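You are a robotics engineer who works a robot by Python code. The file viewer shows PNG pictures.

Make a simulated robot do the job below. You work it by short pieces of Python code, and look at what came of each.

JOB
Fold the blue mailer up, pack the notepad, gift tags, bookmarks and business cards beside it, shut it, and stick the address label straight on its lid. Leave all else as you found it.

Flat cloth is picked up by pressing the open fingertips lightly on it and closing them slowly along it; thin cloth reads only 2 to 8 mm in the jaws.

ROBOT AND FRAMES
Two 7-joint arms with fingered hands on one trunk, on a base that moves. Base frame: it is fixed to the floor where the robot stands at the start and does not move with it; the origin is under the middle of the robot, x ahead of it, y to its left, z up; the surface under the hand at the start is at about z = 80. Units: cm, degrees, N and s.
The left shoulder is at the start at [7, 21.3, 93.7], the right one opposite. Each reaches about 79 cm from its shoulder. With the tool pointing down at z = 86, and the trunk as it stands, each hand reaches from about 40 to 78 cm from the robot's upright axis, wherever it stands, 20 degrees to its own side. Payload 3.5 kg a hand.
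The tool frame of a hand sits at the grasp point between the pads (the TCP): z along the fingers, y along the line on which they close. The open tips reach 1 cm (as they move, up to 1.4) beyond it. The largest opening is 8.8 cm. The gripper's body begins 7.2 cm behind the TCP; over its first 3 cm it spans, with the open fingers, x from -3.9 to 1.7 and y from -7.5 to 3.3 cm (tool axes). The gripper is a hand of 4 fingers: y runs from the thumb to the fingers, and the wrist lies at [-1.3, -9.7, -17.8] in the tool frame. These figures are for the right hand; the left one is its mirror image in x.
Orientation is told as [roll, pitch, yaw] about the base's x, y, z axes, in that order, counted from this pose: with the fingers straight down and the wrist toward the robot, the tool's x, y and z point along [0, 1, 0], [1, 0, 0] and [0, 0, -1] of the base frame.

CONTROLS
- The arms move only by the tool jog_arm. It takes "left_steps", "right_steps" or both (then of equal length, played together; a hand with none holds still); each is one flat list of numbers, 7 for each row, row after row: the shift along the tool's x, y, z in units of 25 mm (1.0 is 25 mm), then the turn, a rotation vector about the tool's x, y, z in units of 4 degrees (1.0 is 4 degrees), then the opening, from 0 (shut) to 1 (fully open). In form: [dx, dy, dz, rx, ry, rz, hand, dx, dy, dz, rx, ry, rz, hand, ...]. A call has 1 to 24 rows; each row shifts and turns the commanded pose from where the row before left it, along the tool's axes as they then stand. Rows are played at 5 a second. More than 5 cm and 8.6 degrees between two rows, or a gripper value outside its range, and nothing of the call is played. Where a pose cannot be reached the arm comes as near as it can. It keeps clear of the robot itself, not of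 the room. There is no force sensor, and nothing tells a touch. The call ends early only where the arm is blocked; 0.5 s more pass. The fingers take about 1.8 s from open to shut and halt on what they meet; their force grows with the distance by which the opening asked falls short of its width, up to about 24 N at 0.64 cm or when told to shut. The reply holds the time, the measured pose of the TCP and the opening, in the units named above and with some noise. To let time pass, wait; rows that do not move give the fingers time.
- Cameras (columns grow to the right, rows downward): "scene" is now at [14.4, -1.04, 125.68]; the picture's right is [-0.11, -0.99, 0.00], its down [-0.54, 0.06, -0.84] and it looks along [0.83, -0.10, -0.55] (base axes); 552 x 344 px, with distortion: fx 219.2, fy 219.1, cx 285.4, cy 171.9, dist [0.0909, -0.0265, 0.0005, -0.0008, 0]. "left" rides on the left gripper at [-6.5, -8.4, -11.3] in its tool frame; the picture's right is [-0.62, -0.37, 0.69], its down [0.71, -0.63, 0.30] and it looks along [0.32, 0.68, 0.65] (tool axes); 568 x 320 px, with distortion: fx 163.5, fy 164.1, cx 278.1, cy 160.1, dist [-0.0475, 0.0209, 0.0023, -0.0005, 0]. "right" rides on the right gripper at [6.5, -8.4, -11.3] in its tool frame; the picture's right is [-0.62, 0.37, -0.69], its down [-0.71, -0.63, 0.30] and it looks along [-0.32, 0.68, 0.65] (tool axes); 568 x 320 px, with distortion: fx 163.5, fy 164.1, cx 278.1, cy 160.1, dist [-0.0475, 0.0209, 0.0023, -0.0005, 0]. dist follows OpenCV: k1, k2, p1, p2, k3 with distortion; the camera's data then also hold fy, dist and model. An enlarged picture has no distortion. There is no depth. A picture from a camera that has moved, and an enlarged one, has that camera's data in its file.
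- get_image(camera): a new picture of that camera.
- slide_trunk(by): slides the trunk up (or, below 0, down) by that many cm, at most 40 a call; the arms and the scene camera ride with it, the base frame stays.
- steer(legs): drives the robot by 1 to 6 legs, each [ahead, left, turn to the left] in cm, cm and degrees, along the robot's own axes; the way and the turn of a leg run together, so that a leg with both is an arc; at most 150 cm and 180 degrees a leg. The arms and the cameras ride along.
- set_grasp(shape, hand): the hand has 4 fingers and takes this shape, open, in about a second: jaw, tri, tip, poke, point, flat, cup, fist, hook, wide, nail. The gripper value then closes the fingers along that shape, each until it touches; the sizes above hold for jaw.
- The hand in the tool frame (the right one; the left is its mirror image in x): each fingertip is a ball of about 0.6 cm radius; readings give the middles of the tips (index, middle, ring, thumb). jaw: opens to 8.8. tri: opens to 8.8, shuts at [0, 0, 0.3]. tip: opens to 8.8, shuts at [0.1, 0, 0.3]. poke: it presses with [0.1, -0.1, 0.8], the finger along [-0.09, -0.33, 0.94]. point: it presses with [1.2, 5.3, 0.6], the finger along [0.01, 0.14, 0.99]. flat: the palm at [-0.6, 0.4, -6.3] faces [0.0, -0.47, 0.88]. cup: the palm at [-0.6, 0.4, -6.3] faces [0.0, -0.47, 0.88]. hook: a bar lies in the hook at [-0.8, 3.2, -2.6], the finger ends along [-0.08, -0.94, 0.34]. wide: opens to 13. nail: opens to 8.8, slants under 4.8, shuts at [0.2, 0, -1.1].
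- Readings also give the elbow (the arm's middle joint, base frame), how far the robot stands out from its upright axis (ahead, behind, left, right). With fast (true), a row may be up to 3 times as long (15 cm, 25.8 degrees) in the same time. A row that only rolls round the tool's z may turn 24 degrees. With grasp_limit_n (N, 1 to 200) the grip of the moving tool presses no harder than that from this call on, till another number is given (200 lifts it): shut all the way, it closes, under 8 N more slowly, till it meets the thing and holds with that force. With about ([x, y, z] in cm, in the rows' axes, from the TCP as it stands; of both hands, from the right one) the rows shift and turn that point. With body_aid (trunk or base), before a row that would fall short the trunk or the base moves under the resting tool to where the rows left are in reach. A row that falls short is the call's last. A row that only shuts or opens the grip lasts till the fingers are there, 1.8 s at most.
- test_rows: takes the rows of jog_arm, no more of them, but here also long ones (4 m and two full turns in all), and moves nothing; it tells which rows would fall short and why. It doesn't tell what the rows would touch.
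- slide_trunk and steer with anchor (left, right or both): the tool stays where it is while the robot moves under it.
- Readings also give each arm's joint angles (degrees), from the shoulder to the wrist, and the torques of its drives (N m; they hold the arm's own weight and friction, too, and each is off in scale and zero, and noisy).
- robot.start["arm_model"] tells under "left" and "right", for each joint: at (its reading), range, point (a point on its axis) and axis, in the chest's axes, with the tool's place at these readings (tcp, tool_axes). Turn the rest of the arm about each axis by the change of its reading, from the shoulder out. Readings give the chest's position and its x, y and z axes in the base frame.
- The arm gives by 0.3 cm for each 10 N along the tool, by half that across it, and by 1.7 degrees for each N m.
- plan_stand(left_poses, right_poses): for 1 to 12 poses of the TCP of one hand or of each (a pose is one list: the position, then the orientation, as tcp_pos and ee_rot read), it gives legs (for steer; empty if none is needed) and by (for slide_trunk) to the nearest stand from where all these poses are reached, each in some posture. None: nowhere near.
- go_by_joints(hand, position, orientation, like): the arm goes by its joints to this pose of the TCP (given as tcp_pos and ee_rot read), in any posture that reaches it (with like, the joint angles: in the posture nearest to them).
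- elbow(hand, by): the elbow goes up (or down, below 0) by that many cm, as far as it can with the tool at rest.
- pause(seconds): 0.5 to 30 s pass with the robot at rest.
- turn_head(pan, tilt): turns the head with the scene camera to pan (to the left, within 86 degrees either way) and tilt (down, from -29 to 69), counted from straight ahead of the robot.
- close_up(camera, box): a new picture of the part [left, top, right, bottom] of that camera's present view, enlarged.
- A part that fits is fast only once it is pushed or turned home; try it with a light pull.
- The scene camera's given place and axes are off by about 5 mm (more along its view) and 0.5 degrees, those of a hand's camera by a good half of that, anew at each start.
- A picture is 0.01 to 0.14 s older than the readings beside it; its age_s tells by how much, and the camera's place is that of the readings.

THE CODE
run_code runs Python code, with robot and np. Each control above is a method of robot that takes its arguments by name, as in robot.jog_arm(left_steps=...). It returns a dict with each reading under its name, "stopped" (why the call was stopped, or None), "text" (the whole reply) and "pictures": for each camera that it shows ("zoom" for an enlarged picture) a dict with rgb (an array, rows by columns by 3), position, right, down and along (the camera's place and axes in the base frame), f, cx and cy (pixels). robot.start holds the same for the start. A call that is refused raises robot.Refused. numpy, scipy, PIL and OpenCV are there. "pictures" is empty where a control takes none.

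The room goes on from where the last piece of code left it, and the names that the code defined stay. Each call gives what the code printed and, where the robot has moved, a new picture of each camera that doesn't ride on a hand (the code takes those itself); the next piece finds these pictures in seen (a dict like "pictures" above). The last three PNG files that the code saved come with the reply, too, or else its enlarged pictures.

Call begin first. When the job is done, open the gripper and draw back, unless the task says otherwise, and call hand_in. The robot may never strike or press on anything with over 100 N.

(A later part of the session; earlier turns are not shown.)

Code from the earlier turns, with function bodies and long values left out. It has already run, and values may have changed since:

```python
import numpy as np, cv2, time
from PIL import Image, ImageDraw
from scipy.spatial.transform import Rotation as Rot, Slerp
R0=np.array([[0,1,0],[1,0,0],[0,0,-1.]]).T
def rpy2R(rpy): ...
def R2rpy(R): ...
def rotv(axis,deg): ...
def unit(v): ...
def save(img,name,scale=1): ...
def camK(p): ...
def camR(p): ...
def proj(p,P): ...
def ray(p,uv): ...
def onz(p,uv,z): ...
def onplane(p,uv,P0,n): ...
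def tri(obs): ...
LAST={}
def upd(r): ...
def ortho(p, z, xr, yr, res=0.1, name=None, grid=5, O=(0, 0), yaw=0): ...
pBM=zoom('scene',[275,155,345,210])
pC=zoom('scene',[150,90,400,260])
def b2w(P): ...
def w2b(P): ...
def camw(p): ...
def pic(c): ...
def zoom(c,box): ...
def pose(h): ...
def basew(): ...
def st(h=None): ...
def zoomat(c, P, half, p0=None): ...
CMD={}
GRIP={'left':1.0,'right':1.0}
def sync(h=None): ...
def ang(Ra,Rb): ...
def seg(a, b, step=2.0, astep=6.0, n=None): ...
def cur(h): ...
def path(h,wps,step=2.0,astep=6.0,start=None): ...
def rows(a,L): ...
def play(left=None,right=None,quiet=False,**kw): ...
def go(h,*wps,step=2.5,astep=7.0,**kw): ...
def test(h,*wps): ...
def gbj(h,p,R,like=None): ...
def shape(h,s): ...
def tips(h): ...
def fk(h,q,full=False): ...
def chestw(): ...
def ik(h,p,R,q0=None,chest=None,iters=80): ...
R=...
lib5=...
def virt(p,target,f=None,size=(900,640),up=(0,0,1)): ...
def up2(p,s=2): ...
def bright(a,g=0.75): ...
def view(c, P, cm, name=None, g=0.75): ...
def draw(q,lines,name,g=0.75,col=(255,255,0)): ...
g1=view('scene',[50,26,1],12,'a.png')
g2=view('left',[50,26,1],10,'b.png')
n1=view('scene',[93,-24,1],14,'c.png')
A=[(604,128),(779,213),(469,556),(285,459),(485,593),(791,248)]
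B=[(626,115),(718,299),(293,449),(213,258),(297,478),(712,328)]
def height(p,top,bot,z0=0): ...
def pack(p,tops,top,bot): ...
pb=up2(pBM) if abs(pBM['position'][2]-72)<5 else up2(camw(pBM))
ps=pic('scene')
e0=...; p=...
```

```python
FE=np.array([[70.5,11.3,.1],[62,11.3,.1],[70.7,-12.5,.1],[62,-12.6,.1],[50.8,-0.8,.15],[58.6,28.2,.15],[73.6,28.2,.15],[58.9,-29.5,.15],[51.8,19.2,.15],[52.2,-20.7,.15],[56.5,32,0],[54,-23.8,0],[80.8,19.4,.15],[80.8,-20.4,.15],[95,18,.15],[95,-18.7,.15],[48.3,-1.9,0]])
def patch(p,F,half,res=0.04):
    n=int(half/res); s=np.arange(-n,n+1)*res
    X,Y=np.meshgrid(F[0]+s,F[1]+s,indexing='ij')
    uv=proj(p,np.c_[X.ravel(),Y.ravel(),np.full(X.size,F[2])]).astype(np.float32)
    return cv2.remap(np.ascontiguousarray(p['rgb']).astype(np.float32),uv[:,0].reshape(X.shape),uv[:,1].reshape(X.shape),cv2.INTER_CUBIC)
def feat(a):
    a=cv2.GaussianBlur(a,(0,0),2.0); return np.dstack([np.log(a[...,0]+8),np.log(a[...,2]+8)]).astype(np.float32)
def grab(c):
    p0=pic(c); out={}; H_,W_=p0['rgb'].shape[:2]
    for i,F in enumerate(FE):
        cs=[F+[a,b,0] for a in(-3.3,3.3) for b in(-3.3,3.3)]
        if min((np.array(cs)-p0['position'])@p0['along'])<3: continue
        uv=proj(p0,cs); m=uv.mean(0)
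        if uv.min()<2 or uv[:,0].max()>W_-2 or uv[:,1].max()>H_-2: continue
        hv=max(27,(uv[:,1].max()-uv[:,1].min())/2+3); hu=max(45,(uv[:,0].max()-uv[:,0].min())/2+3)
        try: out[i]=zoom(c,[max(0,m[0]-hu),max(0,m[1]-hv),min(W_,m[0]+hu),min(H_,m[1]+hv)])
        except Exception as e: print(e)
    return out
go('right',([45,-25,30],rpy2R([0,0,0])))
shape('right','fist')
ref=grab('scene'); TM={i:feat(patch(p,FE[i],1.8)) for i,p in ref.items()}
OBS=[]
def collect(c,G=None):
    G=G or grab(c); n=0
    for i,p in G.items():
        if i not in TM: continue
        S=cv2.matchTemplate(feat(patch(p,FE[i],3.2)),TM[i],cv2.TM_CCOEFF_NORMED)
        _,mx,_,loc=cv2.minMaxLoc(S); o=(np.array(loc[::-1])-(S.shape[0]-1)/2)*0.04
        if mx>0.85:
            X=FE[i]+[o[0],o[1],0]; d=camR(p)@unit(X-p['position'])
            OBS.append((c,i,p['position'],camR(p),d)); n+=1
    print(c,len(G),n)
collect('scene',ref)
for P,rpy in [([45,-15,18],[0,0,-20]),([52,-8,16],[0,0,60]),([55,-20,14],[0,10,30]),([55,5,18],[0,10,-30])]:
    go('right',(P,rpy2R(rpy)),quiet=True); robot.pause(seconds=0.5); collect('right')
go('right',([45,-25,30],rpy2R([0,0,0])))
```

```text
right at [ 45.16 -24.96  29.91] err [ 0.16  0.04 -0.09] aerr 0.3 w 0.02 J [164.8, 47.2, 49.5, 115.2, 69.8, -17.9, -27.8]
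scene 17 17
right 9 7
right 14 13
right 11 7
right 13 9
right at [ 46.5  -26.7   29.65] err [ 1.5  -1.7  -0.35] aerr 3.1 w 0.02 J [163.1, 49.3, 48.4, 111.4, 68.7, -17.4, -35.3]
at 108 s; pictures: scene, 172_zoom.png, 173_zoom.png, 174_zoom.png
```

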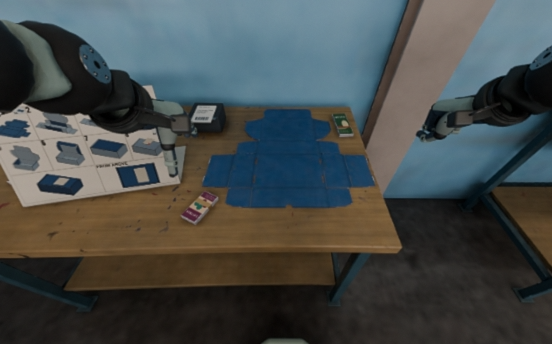

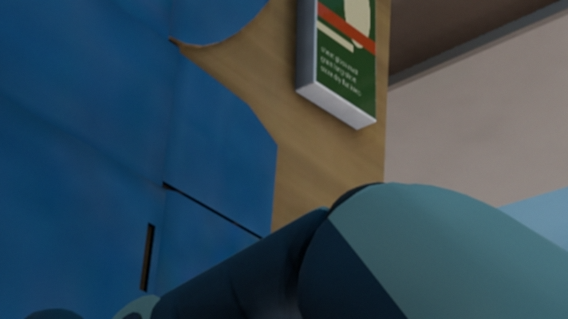

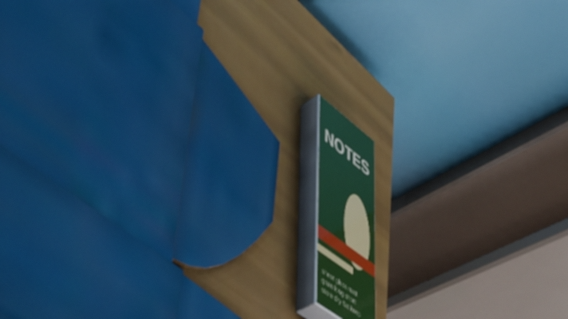

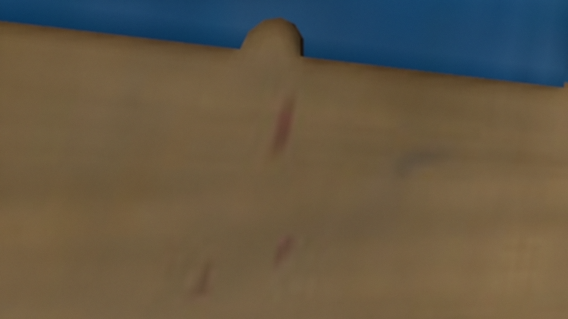

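```python
shape('left','fist'); sync('left')
for P,rpy in [([45,15,18],[0,0,20]),([52,8,16],[0,0,-60]),([55,16,14],[0,10,-30]),([55,-5,18],[0,10,30])]:
    go('left',(P,rpy2R(rpy)),quiet=True); robot.pause(seconds=0.5); collect('left')
go('left',([42,22,30],rpy2R([0,0,0])))
for pan,tilt in [(20,40),(-20,60),(0,30)]:
    upd(robot.turn_head(pan=pan,tilt=tilt)); collect('scene')
upd(robot.slide_trunk(by=-10)); sync()
upd(robot.turn_head(pan=0,tilt=45)); collect('scene')
upd(robot.slide_trunk(by=10)); sync()
from scipy.optimize import least_squares
cams=['scene','left','right']
def resid(x):
    F=np.c_[x[18:].reshape(-1,2),FE[:,2]]; r=[]
    for c,i,pos,R,d in OBS:
        k=cams.index(c)*6; o=pos+R.T@x[k:k+3]; dd=R.T@Rot.from_rotvec(np.radians(x[k+3:k+6])).apply(d)
        v=F[i]-o; r+=list((v-dd*(v@dd))/0.08)
    r+=list(x[:6]/0.5)+list(x[6:18]/0.3)+list((x[18:]-FE[:,:2].ravel())/5)
    return np.array(r)
x0=np.r_[np.zeros(18),FE[:,:2].ravel()]
s=least_squares(resid,x0,loss='soft_l1')
print(s.x[:18].reshape(3,6)); print((s.x[18:].reshape(-1,2)-FE[:,:2]).T)
n=len(OBS); e=np.linalg.norm(resid(s.x)[:3*n].reshape(-1,3),axis=1)*.08; e0=np.linalg.norm(resid(x0)[:3*n].reshape(-1,3),axis=1)*.08
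for c in cams:
    m=np.array([o[0]==c for o in OBS]); print(c,m.sum(),np.median(e0[m]),np.median(e[m]),e[m].max())
```

```text
left 9 7
left 13 10
left 13 8
left 13 8
left at [43.62 23.69 29.77] err [ 1.62  1.69 -0.23] aerr 3.0 w 0.0 J [164.2, 48.9, 53.7, 118.9, 70.6, -18.1, -27.0]
scene 17 17
scene 17 17
scene 17 17
scene 17 17
[[-0.38 -0.34  0.04  0.17 -0.   -0.35]
 [-0.02  0.35  0.01 -0.16  0.1  -0.2 ]
 [ 0.12  0.12 -0.32 -0.18 -0.1  -0.11]]
[[0.71 0.66 0.95 0.85 0.65 0.51 0.59 0.96 0.52 0.82 0.46 0.87 0.73 1.1  0.85 1.24 0.66]
 [0.47 0.42 0.32 0.28 0.29 0.46 0.56 0.11 0.4  0.18 0.45 0.14 0.57 0.27 0.64 0.35 0.29]]
scene 85 0.05570441098179461 0.028016683876481503 0.0753440652156452
left 33 0.7932259049997703 0.09708030775864748 0.22696798867410184
right 36 0.8996689096138158 0.0872746098703015 0.18274907189998355
at 132 s; pictures: scene, 313_zoom.png, 314_zoom.png, 315_zoom.png
```

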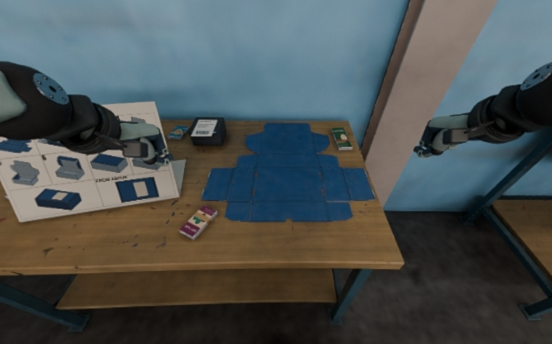

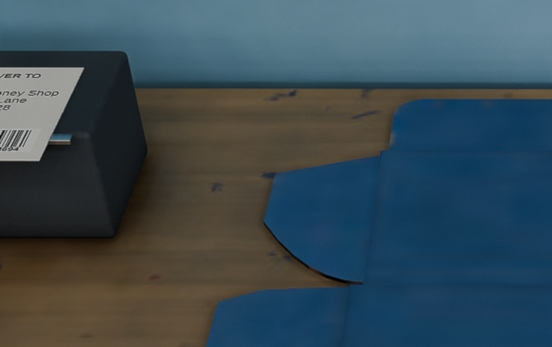

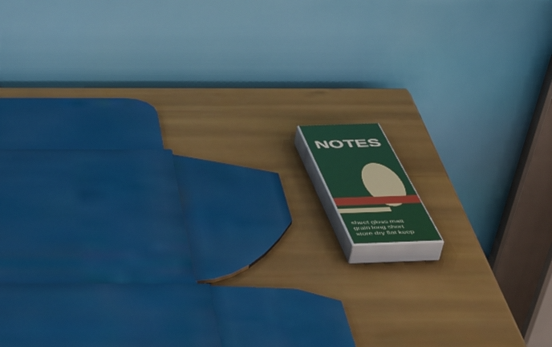

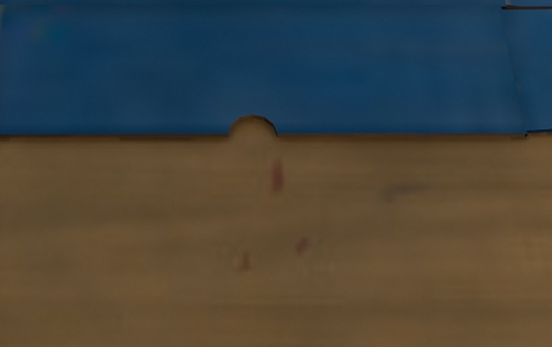

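```python
CAL={c:s.x[6*i:6*i+6].copy() for i,c in enumerate(cams)}
def cal(c,p):
    q=dict(p); R=camR(p); x=CAL[c]
    q['position']=p['position']+R.T@x[:3]
    Rn=(R.T@Rot.from_rotvec(np.radians(x[3:])).as_matrix()).T
    q['right'],q['down'],q['along']=Rn; return q
def pic(c): return cal(c,camw(robot.get_image(camera=c)['pictures'][c]))
def zoom(c,box): return cal(c,camw(robot.close_up(camera=c,box=[float(b) for b in box])['pictures']['zoom']))
sync()
print(test('right',([55,-20,20],rpy2R([0,10,30])),([55,5,18],rpy2R([0,10,-30]))))
L=path('right',[([55,5,22],rpy2R([0,10,-30]))],2.5,7)
r=robot.jog_arm(right_steps=rows(CMD['right'],L)); upd(r); print(r['text']); print(r['stopped'], len(L)); print(pose('right')[0])
```

```text
right hand would fall short: row 2 (row 2: the arm would meet the robot's body; short by 1.2 cm and 3.0 degrees; the last pose is in reach with the trunk moved by 5.0 cm; with body_aid the robot looks for a place from which the rows are in reach)
right fingertips at the last pose, as now bent (base frame): [[57.5, 2.2, 102.8], [57.0, 1.0, 102.9], [56.6, -0.3, 103.4], [59.1, 3.0, 99.4]]
time_s: 135.7
left_tcp_pos: [40.82, 16.99, 109.88]
left_ee_rot: [-0.2, -0.1, 12.4]
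left_grip_width: 0.0
left_shape: fist
left_fingertips: [[-0.53, -0.54, -4.97], [0.86, -0.59, -4.88], [2.07, -0.84, -5.25], [-1.75, 1.5, -1.61]]
left_joint angles: [164.7, 48.8, 53.2, 119.0, 70.1, -18.5, -27.3]
left_joint torques: [7.21, -5.22, 4.26, -4.54, -0.4, 0.35, -0.03]
left_elbow: [7.3, 25.8, 128.2]
right_tcp_pos: [56.94, -1.04, 102.6]
right_ee_rot: [0.3, 9.3, -11.0]
right_grip_width: 0.02
right_shape: fist
right_fingertips: [[0.44, -0.42, -4.72], [-0.87, -0.55, -4.81], [-2.12, -0.75, -5.3], [1.69, 1.53, -1.62]]
right_joint angles: [136.2, -15.0, 51.9, 63.9, 71.9, -34.2, 9.0]
right_joint torques: [14.87, 8.11, 1.94, -6.23, 0.06, 0.17, 0.02]
right_elbow: [35.2, -20.88, 127.57]
right hand out of reach, approached as far as the arm can: row 13 (row 13: the arm would meet the robot's body; short by 0.6 cm and 1.0 degrees)
right joints allow a turn about the tool's z of: [0.0, -140.0]
trunk travel left (down, up): [-64.7, 19.3]
robot x, y, heading: [5.51, -18.12, 16.1]
stands out: [58.9, 26.5, 49.5, 27.7]
chest position: [5.58, -17.99, 108.47]
chest axes: [[0.9598, 0.2806, -0.0027], [-0.2806, 0.9598, -0.0013], [0.0023, 0.002, 1.0]]
head pan, tilt: [-0.1, 45.0]
None 14
[54.15  2.22 22.6 ]
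at 136 s; pictures: scene
```

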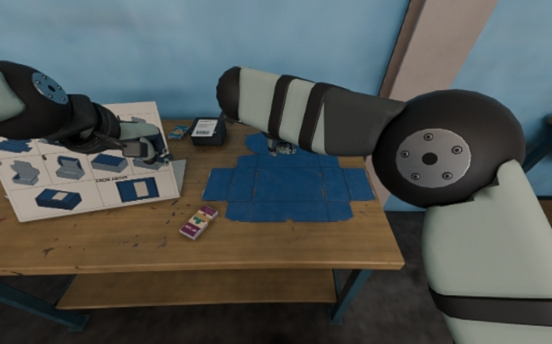

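```python
lib6=r'''
def play(left=None,right=None,quiet=False,**kw):
    D={h:list(L) for h,L in(('left',left),('right',right)) if L}
    n=max(len(L) for L in D.values())
    for h in D: D[h]+=[D[h][-1]]*(n-len(D[h]))
    for i in range(0,n,24):
        args={h+'_steps':rows(CMD[h],D[h][i:i+24]) for h in D}
        r=upd(robot.jog_arm(**args,**kw))
        for h in D:
            e=D[h][i:i+24][-1]; CMD[h]=(e[0].copy(),e[1].copy()); GRIP[h]=e[2]
        extra=[l for l in r['text'].split('\n') if l.split(':')[0] not in r or 'reach' in l]
        if extra: print('NOTE',extra)
        if r['stopped'] or 'out of reach' in r['text']:
            for h in D: print(h,'cmd',CMD[h][0],'meas',pose(h)[0]); sync(h)
            raise RuntimeError('STOP chunk %d: %s %s'%(i,r['stopped'],extra))
    if not quiet:
        for h in D:
            p,R=pose(h); print(h,'at',p.round(2),'err',(p-CMD[h][0]).round(2),'aerr %.1f'%ang(R,CMD[h][1]),'w',LAST[h+'_grip_width'],'J',LAST[h+'_joint angles'],'T',LAST[h+'_joint torques'][3:])
    return True
def resync(*hs,n=3):
    hs=hs or('left','right'); P={h:[] for h in hs}
    for k in range(n):
        upd(robot.pause(seconds=0.5))
        for h in hs: P[h].append(pose(h))
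    for h in hs: CMD[h]=(np.mean([a for a,b in P[h]],0),Rot.from_matrix([b for a,b in P[h]]).mean().as_matrix())
def drive(x=None,y=None,hd=None,**kw):
    b=basew(); x=b[0] if x is None else x; y=b[1] if y is None else y; hd=b[2] if hd is None else hd
    d=rotv([0,0,1],-b[2])@np.array([x-b[0],y-b[1],0]); legs=[]
    if np.linalg.norm(d)>0.3: legs.append([float(d[0]),float(d[1]),0])
    if abs(hd-b[2])>0.3: legs.append([0,0,float(hd-b[2])])
    r=upd(robot.steer(legs=legs,**kw)); print('base',basew(),r['stopped'])
    an=kw.get('anchor'); free=[h for h in('left','right') if an not in(h,'both')]
    if free: resync(*free)
def trunk(z,**kw):
    r=upd(robot.slide_trunk(by=float(z-chestw()[0][2]),**kw)); an=kw.get('anchor'); free=[h for h in('left','right') if an not in(h,'both')]
    if r['stopped']: print(r['stopped'])
    if free: resync(*free)
def grip(h,g,n=None,extra=1):
    kw={} if n is None else {'grasp_limit_n':n}
    p,R,_=cur(h); play(**{h:[(p,R,g)]*extra},quiet=True,**kw); print(h,'w',LAST[h+'_grip_width'])
def Y(yaw,pitch=0,roll=0):
    # yaw about z after pitch (about tool x line) and roll
    return rpy2R([roll,pitch,yaw])
'''
open('lib6.py','w').write(lib6); exec(lib6)
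resync()
go('right',([45,-25,25],Y(10)))
drive(x=8)
shape('left','jaw')
print(test('left',([50.75,26.35,12],Y(-117.6)),([50.75,26.35,1],),([45.5,48,8],Y(-90)),([45.5,48,1],)))
go('left',([48,22,20],Y(-60)),([50.75,26.35,6],Y(-117.6)))
q=view('left',[50.75,26.35,1],10,'a.png'); q=view('scene',[50.75,26.35,4],16,'b.png')
```

```text
right at [ 45.1  -25.28  25.31] err [ 0.1  -0.28  0.31] aerr 0.4 w 0.02 J [158.4, 56.7, 52.4, 121.2, 67.4, -11.6, -36.7] T [-4.35, -0.42, 0.14, 0.01]
base [7.3  0.08 0.7 ] None
every row is in reach
left fingertips at the last pose, as now bent (base frame): [[36.8, 36.0, 80.7], [38.1, 36.5, 80.6], [39.3, 37.3, 80.8], [34.6, 45.3, 80.8]]
left at [50.78 26.39  5.76] err [ 0.03  0.04 -0.24] aerr 0.5 w 8.16 J [125.9, 44.5, 33.2, 92.6, 42.7, -58.9, -154.6] T [-2.61, -0.14, -0.34, 0.05]
at 152 s; pictures: scene, a.png, b.png
```

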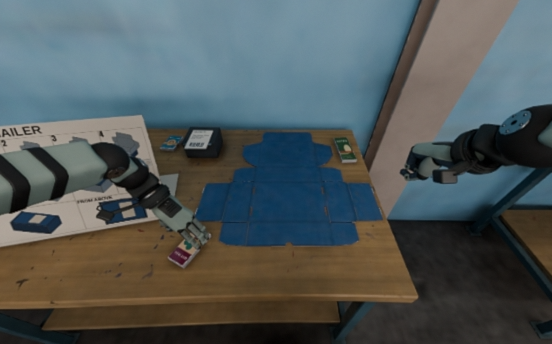

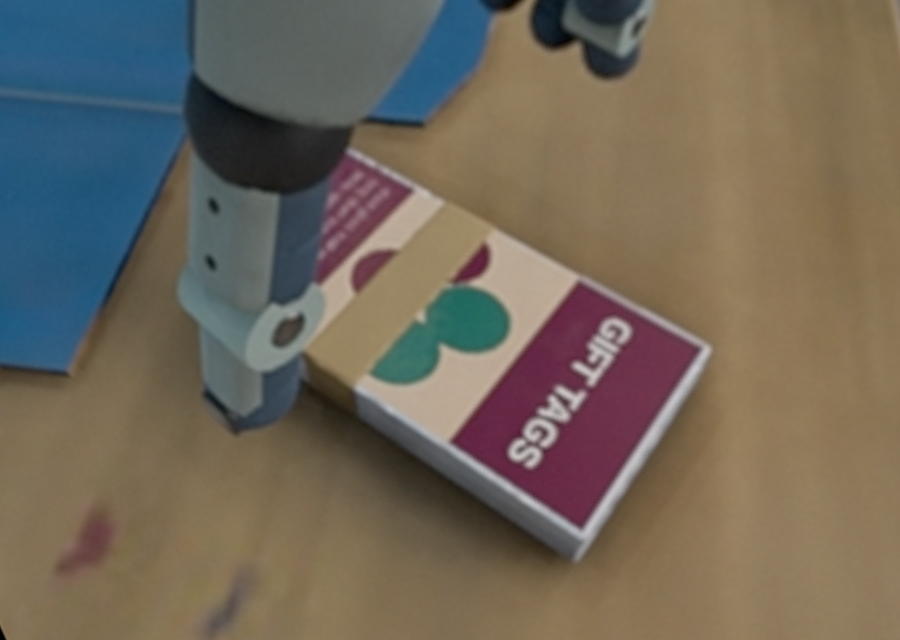

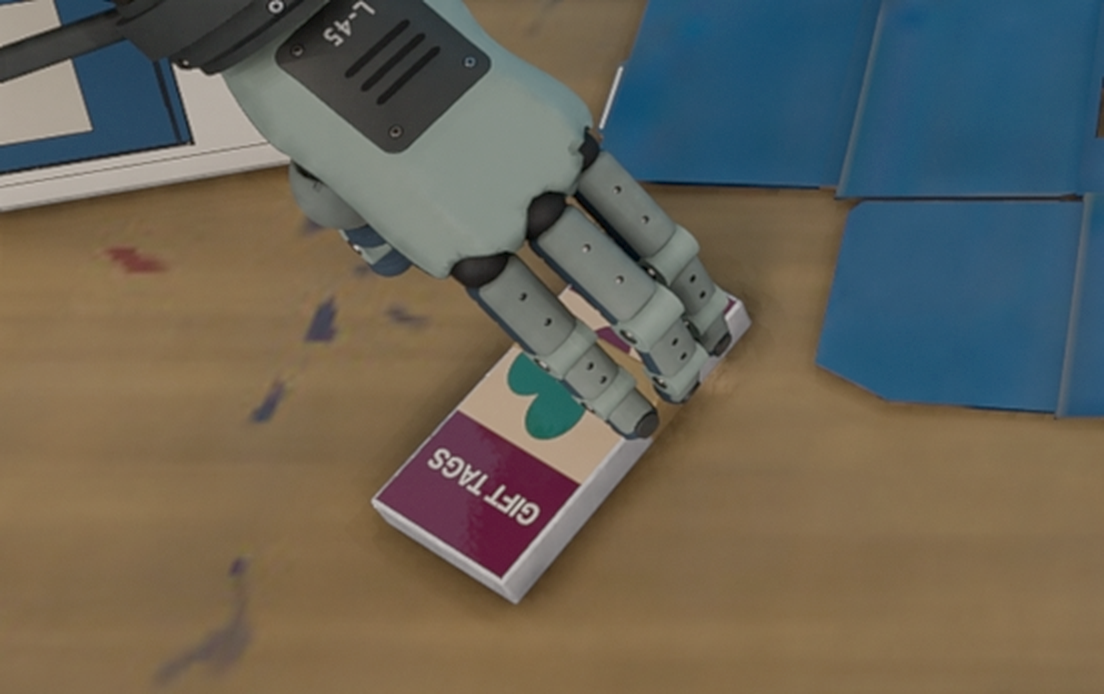

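```python
for g in (0.4,0.58,0.8):
    grip('left',g); print(LAST['left_fingertips'])
go('left',([50.6,26.45,3],),([50.6,26.45,1.7],),step=1)
print(tips('left'))
grip('left',0,n=10,extra=2); print(tips('left'))
go('left',([50.6,26.45,5],),step=1)
q=view('left',pose('left')[0],10,'a.png')
```

```text
left w 3.5
[[-0.46, 2.34, 0.27], [0.95, 2.48, 0.29], [2.32, 2.42, 0.05], [0.0, -2.16, 0.13]]
left w 4.83
[[-0.58, 3.14, 0.36], [0.9, 3.12, 0.39], [2.33, 3.19, 0.11], [0.04, -3.15, 0.23]]
left w 6.83
[[-0.53, 4.14, 0.37], [0.9, 4.15, 0.33], [2.27, 4.23, 0.08], [0.05, -4.21, 0.3]]
left at [50.64 26.37  1.52] err [ 0.04 -0.08 -0.18] aerr 0.4 w 6.83 J [119.5, 44.2, 32.8, 91.2, 38.2, -55.3, -154.7] T [-2.56, -0.3, -0.5, 0.0]
[[48.26 22.94  1.17]
 [49.52 22.28  1.21]
 [50.7  21.57  1.45]
 [52.63 30.08  1.2 ]]
left w 4.73
[[48.79 23.95  1.34]
 [49.99 23.25  1.31]
 [51.36 22.77  1.65]
 [51.84 29.09  1.22]]
left at [50.66 26.48  4.85] err [ 0.06  0.03 -0.15] aerr 0.4 w 4.7 J [125.1, 44.4, 32.0, 92.8, 40.5, -58.0, -153.9] T [-2.88, -0.23, -0.55, 0.04]
at 162 s; pictures: scene, a.png
```

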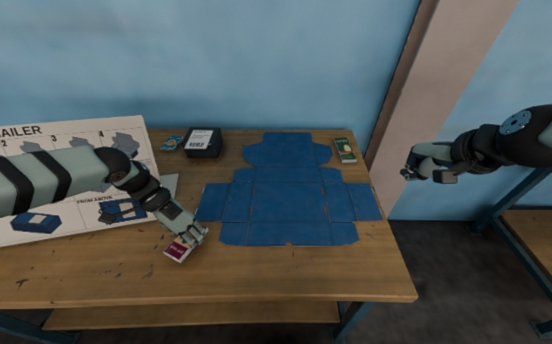

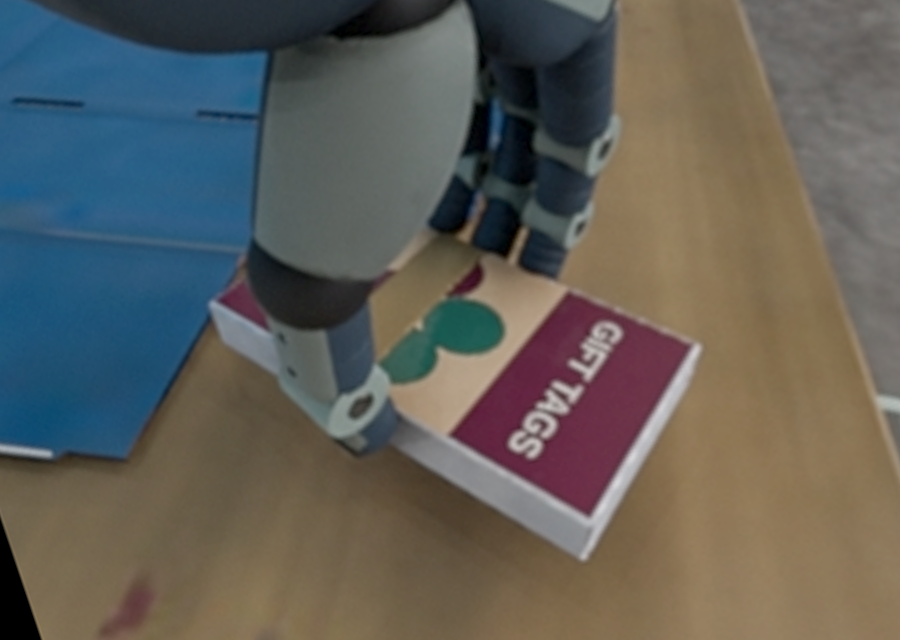

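```python
go('left',([46,50,4.5],Y(-90)),step=2,astep=4)
print(LAST['left_grip_width'])
go('left',([46,50,1.7],),step=0.8)
grip('left',0.8)
go('left',([46,50,8],),([44,30,16],Y(-70)))
q=view('scene',[48,45,1],20,'a.png')
```

```text
left at [45.94 50.32  4.32] err [-0.06  0.32 -0.18] aerr 0.4 w 4.71 J [137.7, 57.4, -5.3, 70.7, 27.6, -74.1, -156.3] T [-4.42, -0.21, -0.56, -0.02]
4.71
left at [46.01 50.18  1.61] err [ 0.01  0.18 -0.09] aerr 0.1 w 4.71 J [132.4, 59.1, -2.3, 69.9, 24.4, -71.7, -155.5] T [-3.61, -0.26, -0.33, 0.04]
left w 7.14
left at [43.94 30.13 15.72] err [-0.06  0.13 -0.28] aerr 0.8 w 7.14 J [169.7, 25.2, -32.1, 122.1, -28.4, -43.3, -88.2] T [-4.05, -0.78, -0.11, 0.01]
at 171 s; pictures: scene, a.png
```

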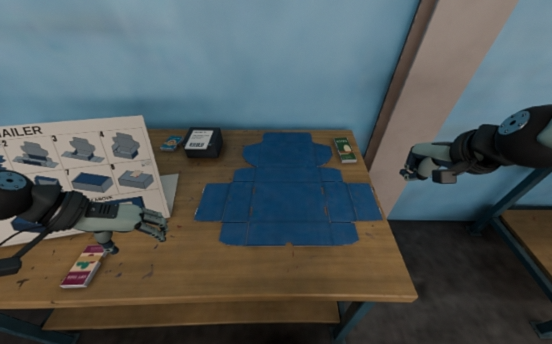

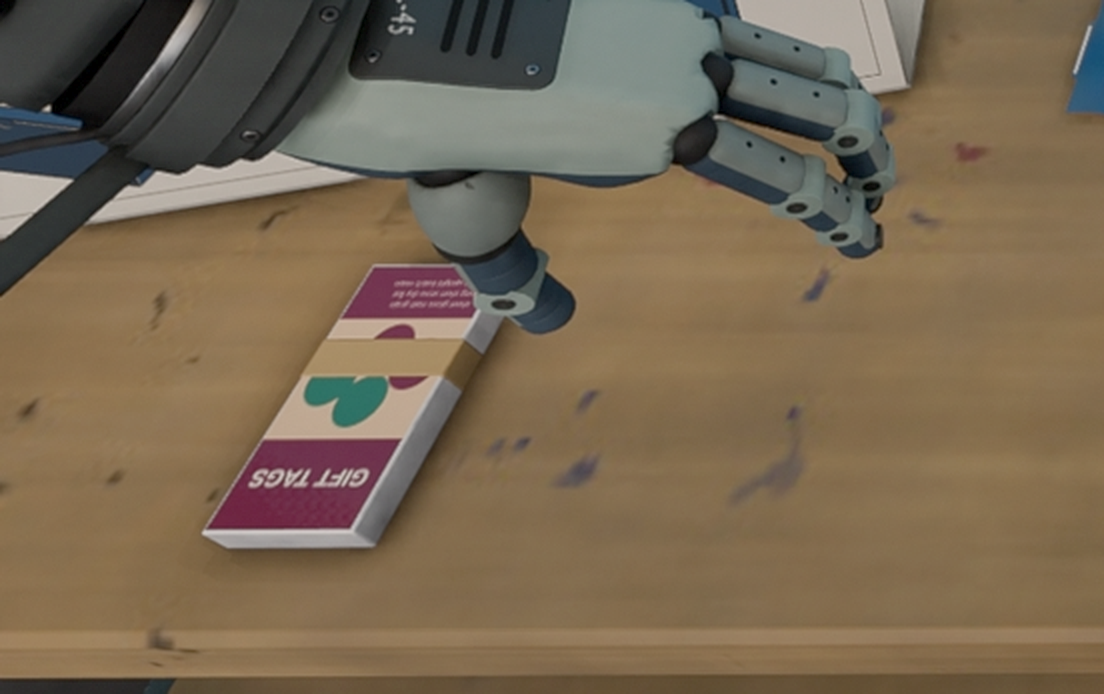

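```python
go('left',([44,24,25],Y(-30)))
shape('right','nail'); grip('right',0.48,n=200,extra=2)
print(test('right',([48,-5,54],Y(90,0,0))))
go('right',([48,-5,50],Y(90,0,0)))
upd(robot.turn_head(pan=-8,tilt=15))
p,R=pose('right'); T=tips('right'); print(LAST['right_fingertips'])
q=view('scene',p+[0,0,2],6.5); print(q['position'])
draw(q,[[t] for t in T]+[[p-R[:,1]*4,p+R[:,1]*4]],'a.png')
```

```text
left at [44.01 24.12 24.73] err [ 0.01  0.12 -0.27] aerr 0.5 w 7.14 J [170.0, -19.4, -53.3, 135.2, -66.1, -24.3, -36.8] T [-4.39, -0.47, 0.34, -0.04]
right w 4.32
right hand would fall short: row 1 (row 1: the arm would meet the robot's body; short by 6.2 cm and 14.0 degrees; another posture of the arm reaches the last pose; with body_aid the robot looks for a place from which the rows are in reach)
right fingertips at the last pose, as now bent (base frame): [[52.1, -7.0, 135.1], [53.7, -9.7, 138.0], [55.1, -9.6, 138.6], [53.6, -12.3, 135.1]]
NOTE ["right hand out of reach, approached as far as the arm can: row 12 (row 12: the arm would meet the robot's body; short by 0.5 cm and 1.0 degrees)"]
right cmd [48. -5. 50.] meas [48.56 -6.59 48.01]
Traceback (most recent call last):
  File "code24", line 5, in <module>
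    go('right',([48,-5,50],Y(90,0,0)))
    ~~^^^^^^^^^^^^^^^^^^^^^^^^^^^^^^^^
RuntimeError: STOP chunk 0: None ["right hand out of reach, approached as far as the arm can: row 12 (row 12: the arm would meet the robot's body; short by 0.5 cm and 1.0 degrees)"]
at 180 s; pictures: scene
```

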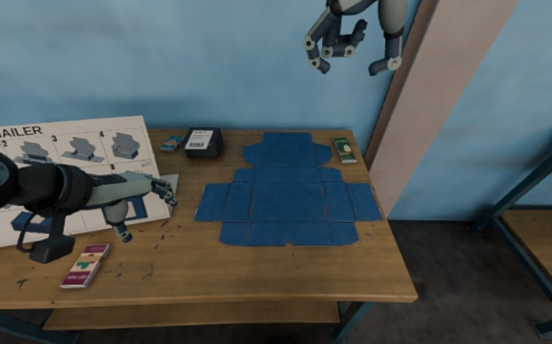

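```python
resync('right')
go('right',([48,-8,44],Y(90,0,0)))
go('right',(None,rotv([0,1,0],22)@Y(90,0,0)))
upd(robot.turn_head(pan=-12,tilt=22))
p,R=pose('right'); T=tips('right'); print(LAST['right_fingertips'])
q=view('scene',p-R[:,2]*1.5,6.5); print(R.T@(q['position']-p))
draw(q,[[t] for t in T]+[[p-R[:,1]*4,p+R[:,1]*4]]+[[p+R[:,1]*k,p+R[:,1]*k+R[:,2]*.3] for k in range(-4,5)],'a.png')
```

```text
right at [47.75 -7.99 43.93] err [-0.25  0.01 -0.07] aerr 0.4 w 4.32 J [157.5, 26.5, 61.1, 78.6, 49.2, -76.8, -91.1] T [-5.22, -0.43, 0.0, 0.0]
right cmd [48. -8. 44.] meas [47.63 -8.06 43.94]
Traceback (most recent call last):
  File "code25", line 4, in <module>
    go('right',(None,rotv([0,1,0],22)@Y(90,0,0)))
    ~~^^^^^^^^^^^^^^^^^^^^^^^^^^^^^^^^^^^^^^^^^^^
RuntimeError: STOP chunk 0: stopped in row 4 (right hand): the arm was blocked (arm near the robot's body); the commanded pose is now the measured one []
at 185 s; pictures: scene
```

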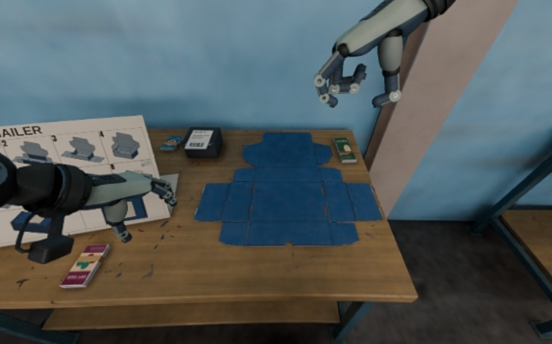

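```python
st()
p,R=pose('right'); T=tips('right'); print(LAST['right_fingertips'])
q=view('scene',p-R[:,2]*1.5,6.5); print(R.T@(q['position']-p))
draw(q,[[t] for t in T]+[[p-R[:,1]*4,p+R[:,1]*4]]+[[p+R[:,1]*k,p+R[:,1]*k+R[:,2]*.3] for k in range(-4,5)],'a.png')
q=view('right',p-R[:,2]*1.5,5)
draw(q,[[t] for t in T]+[[p-R[:,1]*4,p+R[:,1]*4]]+[[p+R[:,1]*k,p+R[:,1]*k+R[:,2]*.3] for k in range(-4,5)],'b.png')
resync('right')
go('right',([46,-18,25],Y(30)))
```

```text
left [43.87 24.25 24.86] [ -0.2  -0.2 -30.5] jaw w 7.14 J [170.3, -19.5, -53.3, 135.1, -66.2, -24.7, -36.7] elb [21. 14. 56.]
right [47.63 -8.06 43.94] [14.6 -0.2 89.8] nail w 4.32 J [153.3, 25.6, 50.6, 73.7, 6.3, -90.6, -51.6] elb [ 29. -32.  52.]
t 184.6 base [7.3  0.08 0.7 ] chest [ 7.8  0.  28.3] stopped stopped in row 4 (right hand): the arm was blocked (arm near the robot's body); the commanded pose is now the measured one
[[-0.01, 2.72, -1.09], [-0.7, -0.31, -3.99], [-2.15, -0.51, -4.67], [0.1, -2.77, -1.0]]
[29.11  8.49 -7.68]
right at [ 46.06 -18.07  25.19] err [ 0.06 -0.07  0.19] aerr 0.2 w 4.32 J [167.5, 56.1, 50.8, 134.5, 55.7, -20.3, -36.5] T [-5.15, -0.42, 0.24, 0.01]
at 188 s; pictures: scene, a.png, b.png
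```

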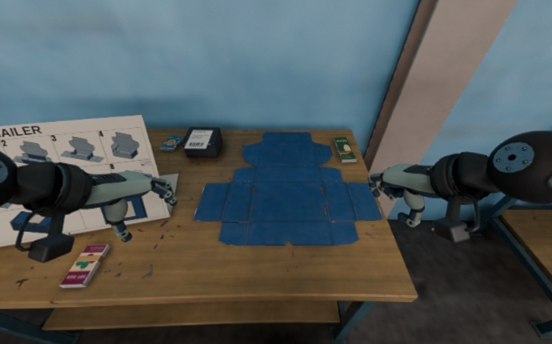

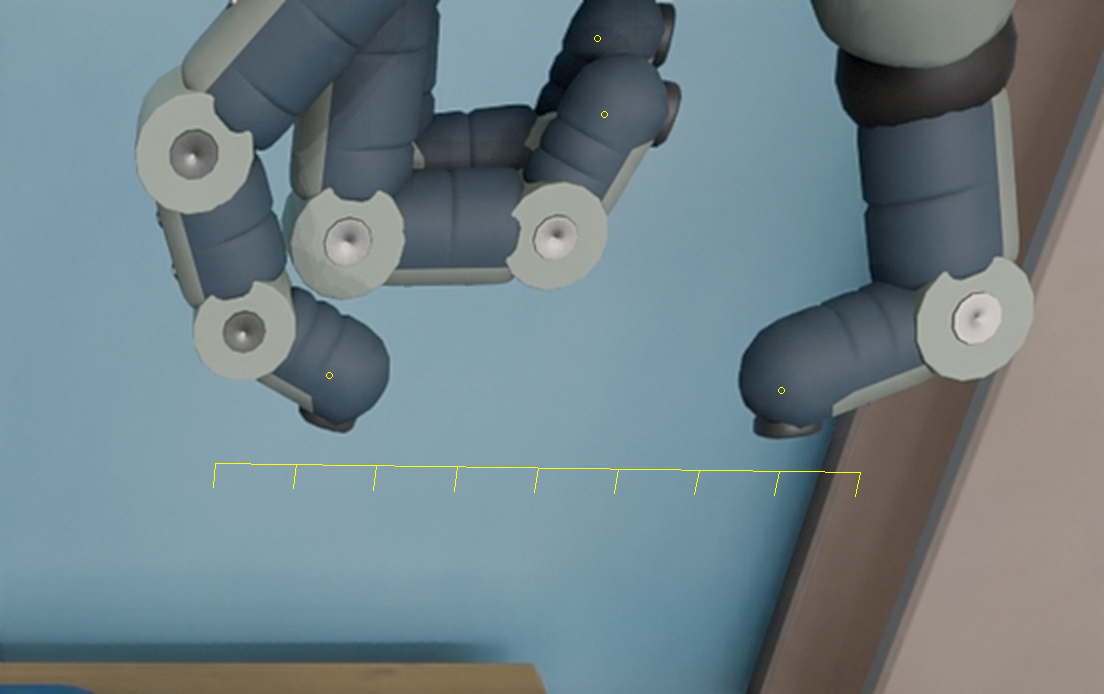

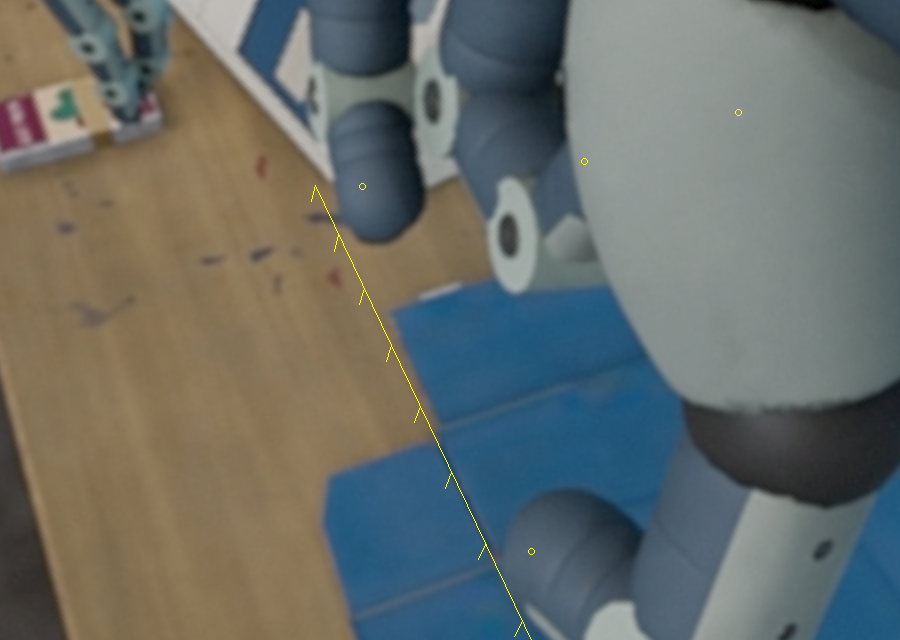

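```python
grip('left',1.0,n=200)
gbj('left',[52,8,16],Y(-80),like=[130,35,50,100,40,-40,-90])
resync('left')
go('left',([62,0,3],Y(-90)))
def touch(h,d=(0,0,-1),maxd=3,step=0.15,thr=0.25,verbose=True):
    # creep along d till wrist torques change
    d=unit(d); p0=CMD[h][0].copy()
    go(h,(p0+d*step,),quiet=True); T0=np.array(LAST[h+'_joint torques']); s=step
    while s<maxd:
        s+=step; go(h,(p0+d*s,),quiet=True); dT=np.array(LAST[h+'_joint torques'])-T0
        if np.linalg.norm(dT[4:])>thr: break
    if verbose: print(h,'touch after %.2f'%s,'cmd',CMD[h][0],'meas',pose(h)[0],'dT',dT,'tipz',tips(h)[:,2])
    return s<maxd
go('left',([62,0,1.8],),step=1)
touch('left',thr=0.35)
q=view('scene',[62,0,1],22,'a.png')
```

```text
left w 8.32
left [52.08  8.07 15.97] [ -0.1   0.2 -79.8] jaw w 8.32 J [133.0, 38.8, 53.5, 111.8, 29.5, -29.4, -82.7] elb [33. 38. 44.]
t 196.8 base [7.3  0.08 0.7 ] chest [ 7.9  0.1 28.4] stopped None
left at [61.96 -0.18  2.94] err [-0.04 -0.18 -0.06] aerr 0.4 w 8.32 J [107.2, 12.6, 49.0, 73.8, 16.2, -37.1, -95.6] T [-2.99, -0.87, 0.02, -0.02]
left at [61.91 -0.08  1.75] err [-0.09 -0.08 -0.05] aerr 0.4 w 8.32 J [105.8, 12.3, 48.4, 73.1, 15.5, -36.4, -96.0] T [-3.33, -0.9, 0.0, -0.01]
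left touch after 0.90 cmd [62.   0.   0.9] meas [61.88 -0.22  1.17] dT [-1.67  0.38 -1.22  0.64  0.55  0.14 -0.07] tipz [1.03 0.89 1.18 1.03]
at 204 s; pictures: scene, a.png
```

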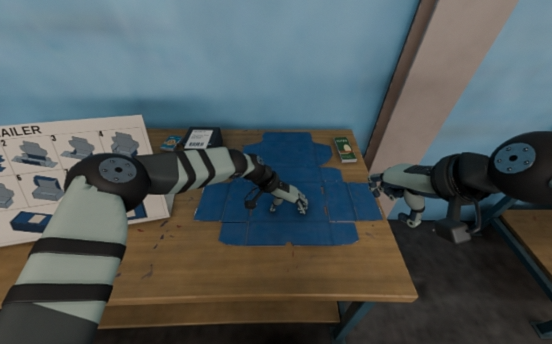

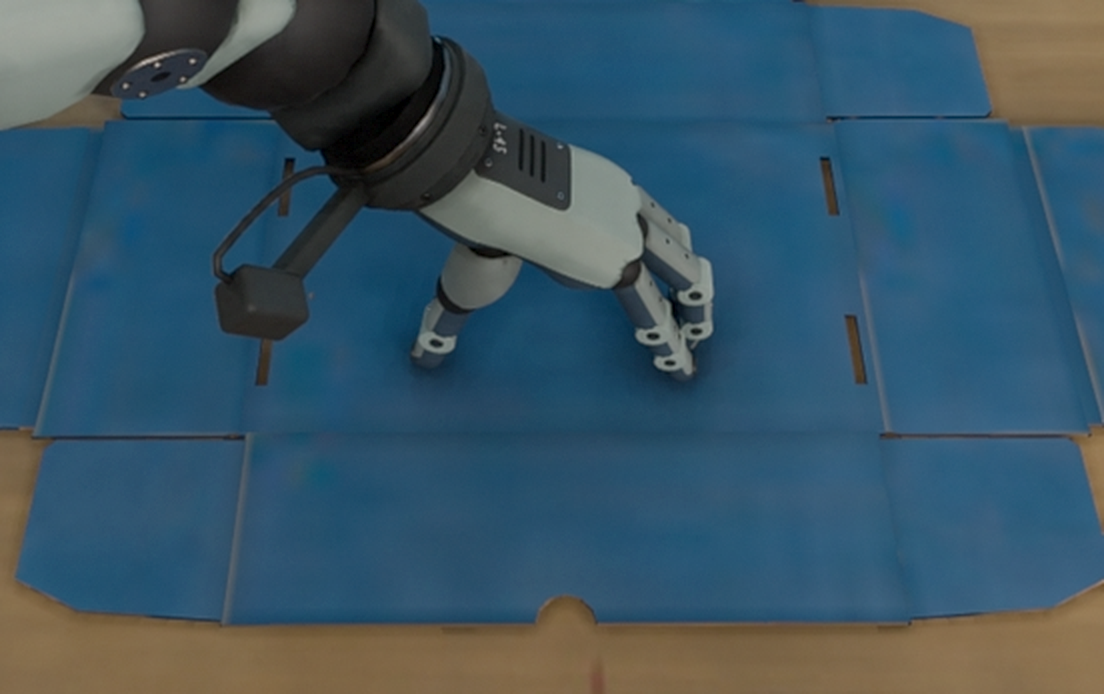

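```python
go('left',([62,0,0.8],),([53,0,0.8],),step=0.6)
print(tips('left'))
q=view('scene',[60,0,1],36,'a.png'); ortho(q,0.2,(35,100),(-35,35),0.07,'b.png')
```

```text
left at [53.08 -0.21  1.16] err [ 0.08 -0.21  0.36] aerr 1.0 w 8.3 J [109.8, 21.1, 50.1, 99.9, 16.2, -18.3, -93.4] T [-0.12, 0.26, -0.61, -0.01]
[[52.62 -5.18  1.07]
 [54.1  -5.26  0.76]
 [55.4  -5.2   1.23]
 [53.05  4.77  0.97]]
at 208 s; pictures: scene, a.png, b.png
```

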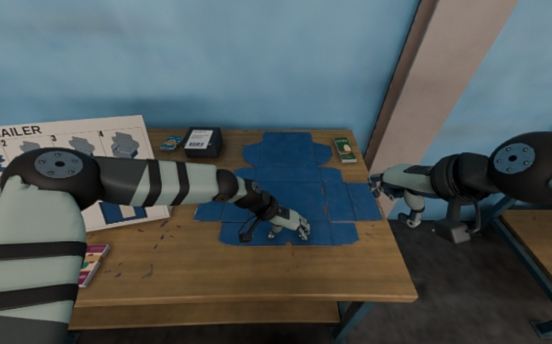

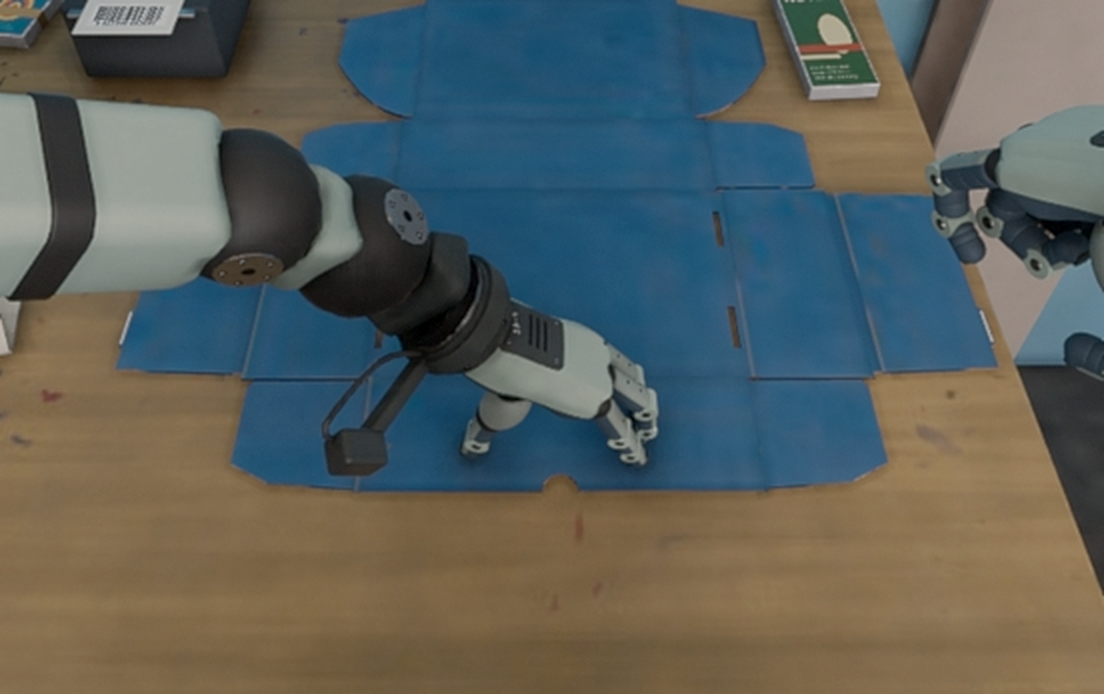

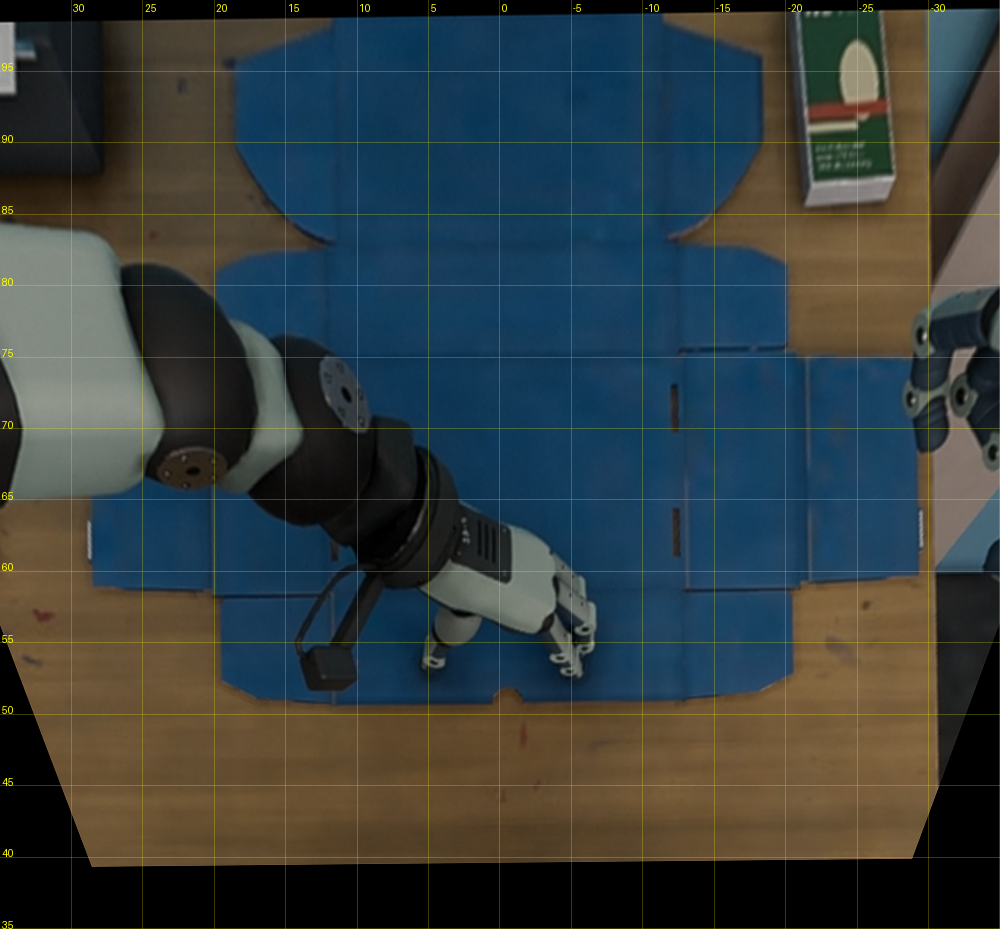

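```python
def force(h,dT,P=None,use=(2,3,4,5,6)):
    q=LAST[h+'_joint angles']; c,C=chestw(); p,R,pts,axs=fk(h,q,True)
    pts=pts@C.T+c; axs=axs@C.T; P=C@p+c if P is None else P
    J=np.cross(axs,P-pts)/100; w=np.array([.15,.15,.25,.3,1,1,1])
    u=list(use); F=np.linalg.lstsq(J[u]*w[u,None],-np.array(dT)[u]*w[u],rcond=None)[0]
    return F
def torq(h,n=3):
    T=[]
    for k in range(n): upd(robot.pause(seconds=0.5)); T.append(LAST[h+'_joint torques'])
    return np.mean(T,0)
T1=torq('left'); Pm=tips('left')[1]
go('left',([53,0,2.0],)); T0=torq('left')
print(T1-T0, force('left',T1-T0,Pm,use=range(7)), force('left',T1-T0,use=range(7)))
go('left',([50,22,20],Y(-60)))
upd(robot.turn_head(pan=0,tilt=65)); pa=pic('scene'); save(bright(pa['rgb'],0.6),'a.png',2)
save(bright(pC['rgb'],0.6),'b.png',1)
```

```text
left at [52.73 -0.07  2.14] err [-0.27 -0.07  0.14] aerr 0.4 w 8.27 J [111.4, 21.2, 50.2, 100.7, 17.1, -19.2, -92.6] T [-2.69, -0.77, -0.12, 0.05]
[-2.27 -1.38 -2.02  1.38  1.05 -0.49 -0.03] [ 2.12 -0.52  4.89] [ 2.66 -1.52  4.77]
left at [50.05 22.02 19.97] err [ 0.05  0.02 -0.03] aerr 0.5 w 8.33 J [153.4, 62.1, 43.4, 118.9, 46.3, -30.9, -83.4] T [-2.94, -0.75, 0.11, 0.05]
at 216 s; pictures: scene, a.png, b.png
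```

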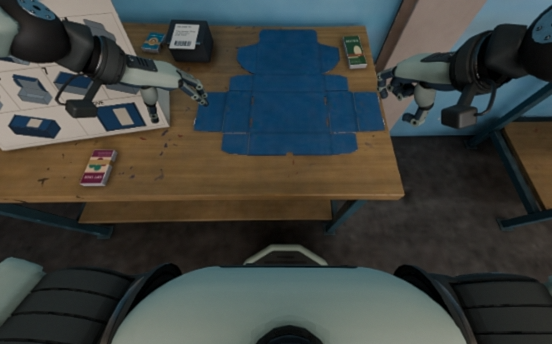

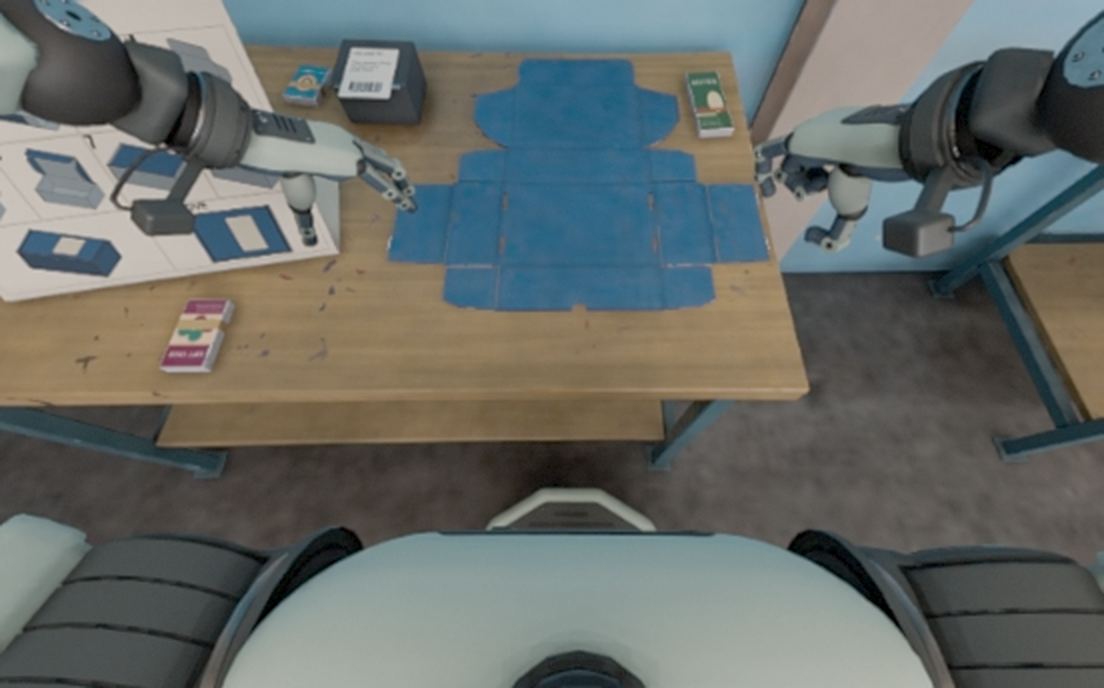

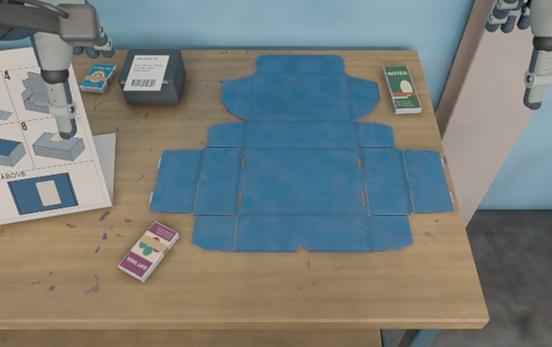

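```python
print('feet',onz(pa,[(330,235),(104,239),(505,232)],-80))
for z in(-65,-60,-55,-50): print(z,onz(pa,[(331,220),(79,223)],z),onz(pa,[(285,244.5)],z))
print('edge',onz(pa,[(404,196),(200,196),(366,26)],0))
upd(robot.turn_head(pan=0,tilt=48))
shape('left','flat')
print(LAST['left_fingertips'])
def Yp(yaw,pit=0,rol=0):
    # yaw about vertical; pit>0 swings tool z toward its +y (fingers point outward); rol about tool y
    return rotv([0,0,1],yaw)@R0@rotv([1,0,0],-pit)@rotv([0,1,0],rol)
def at(P,R,off): return np.array(P,float)-R@np.array(off,float)
Rf=Yp(-45,12); off=[0.88,8.2,-0.9]
print(Rf)
go('left',(at([68,0,6],Rf,off),Rf),(at([68,0,1.4],Rf,off),))
print(tips('left'))
touch('left',thr=0.6)
q=view('scene',[64,0,1],16,'a.png')
```

```text
feet [[  41.52  -26.34  -80.  ]
 [  39.44  103.95  -80.  ]
 [  46.06 -126.42  -80.  ]]
-65 [[ 47.02 -24.59 -65.  ]
 [ 45.4  107.73 -65.  ]] [[ 33.97   0.52 -65.  ]]
-60 [[ 45.88 -23.55 -60.  ]
 [ 44.33 103.3  -60.  ]] [[ 33.36   0.52 -60.  ]]
-55 [[ 44.74 -22.52 -55.  ]
 [ 43.25  98.87 -55.  ]] [[ 32.76   0.52 -55.  ]]
-50 [[ 43.6  -21.48 -50.  ]
 [ 42.18  94.44 -50.  ]] [[ 32.16   0.52 -50.  ]]
edge [[ 38.91 -30.61  -0.  ]
 [ 38.27  23.09   0.  ]
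 [108.27 -30.02   0.  ]]
[[-0.98, 7.91, -1.7], [0.97, 8.48, -1.22], [2.7, 7.84, -1.66], [-4.02, 4.32, -3.62]]
[[ 0.71  0.69  0.15]
 [ 0.71 -0.69 -0.15]
 [ 0.    0.21 -0.98]]
left at [61.88  4.8  -0.99] err [ 0.04 -0.12  0.2 ] aerr 0.2 w 0.02 J [103.0, 30.6, 47.7, 101.6, 7.4, 14.0, -71.5] T [-1.3, -1.15, 0.24, -0.03]
[[66.46 -1.09  2.38]
 [68.44 -0.49  2.41]
 [69.13  1.28  2.64]
 [62.23 -0.31  3.89]]
left touch after 1.95 cmd [61.84  4.92 -3.14] meas [61.88  4.7  -3.02] dT [-1.65  0.58 -1.15 -0.11  0.66 -0.16  0.01] tipz [0.75 0.6  0.68 1.89]
at 227 s; pictures: scene, a.png
```

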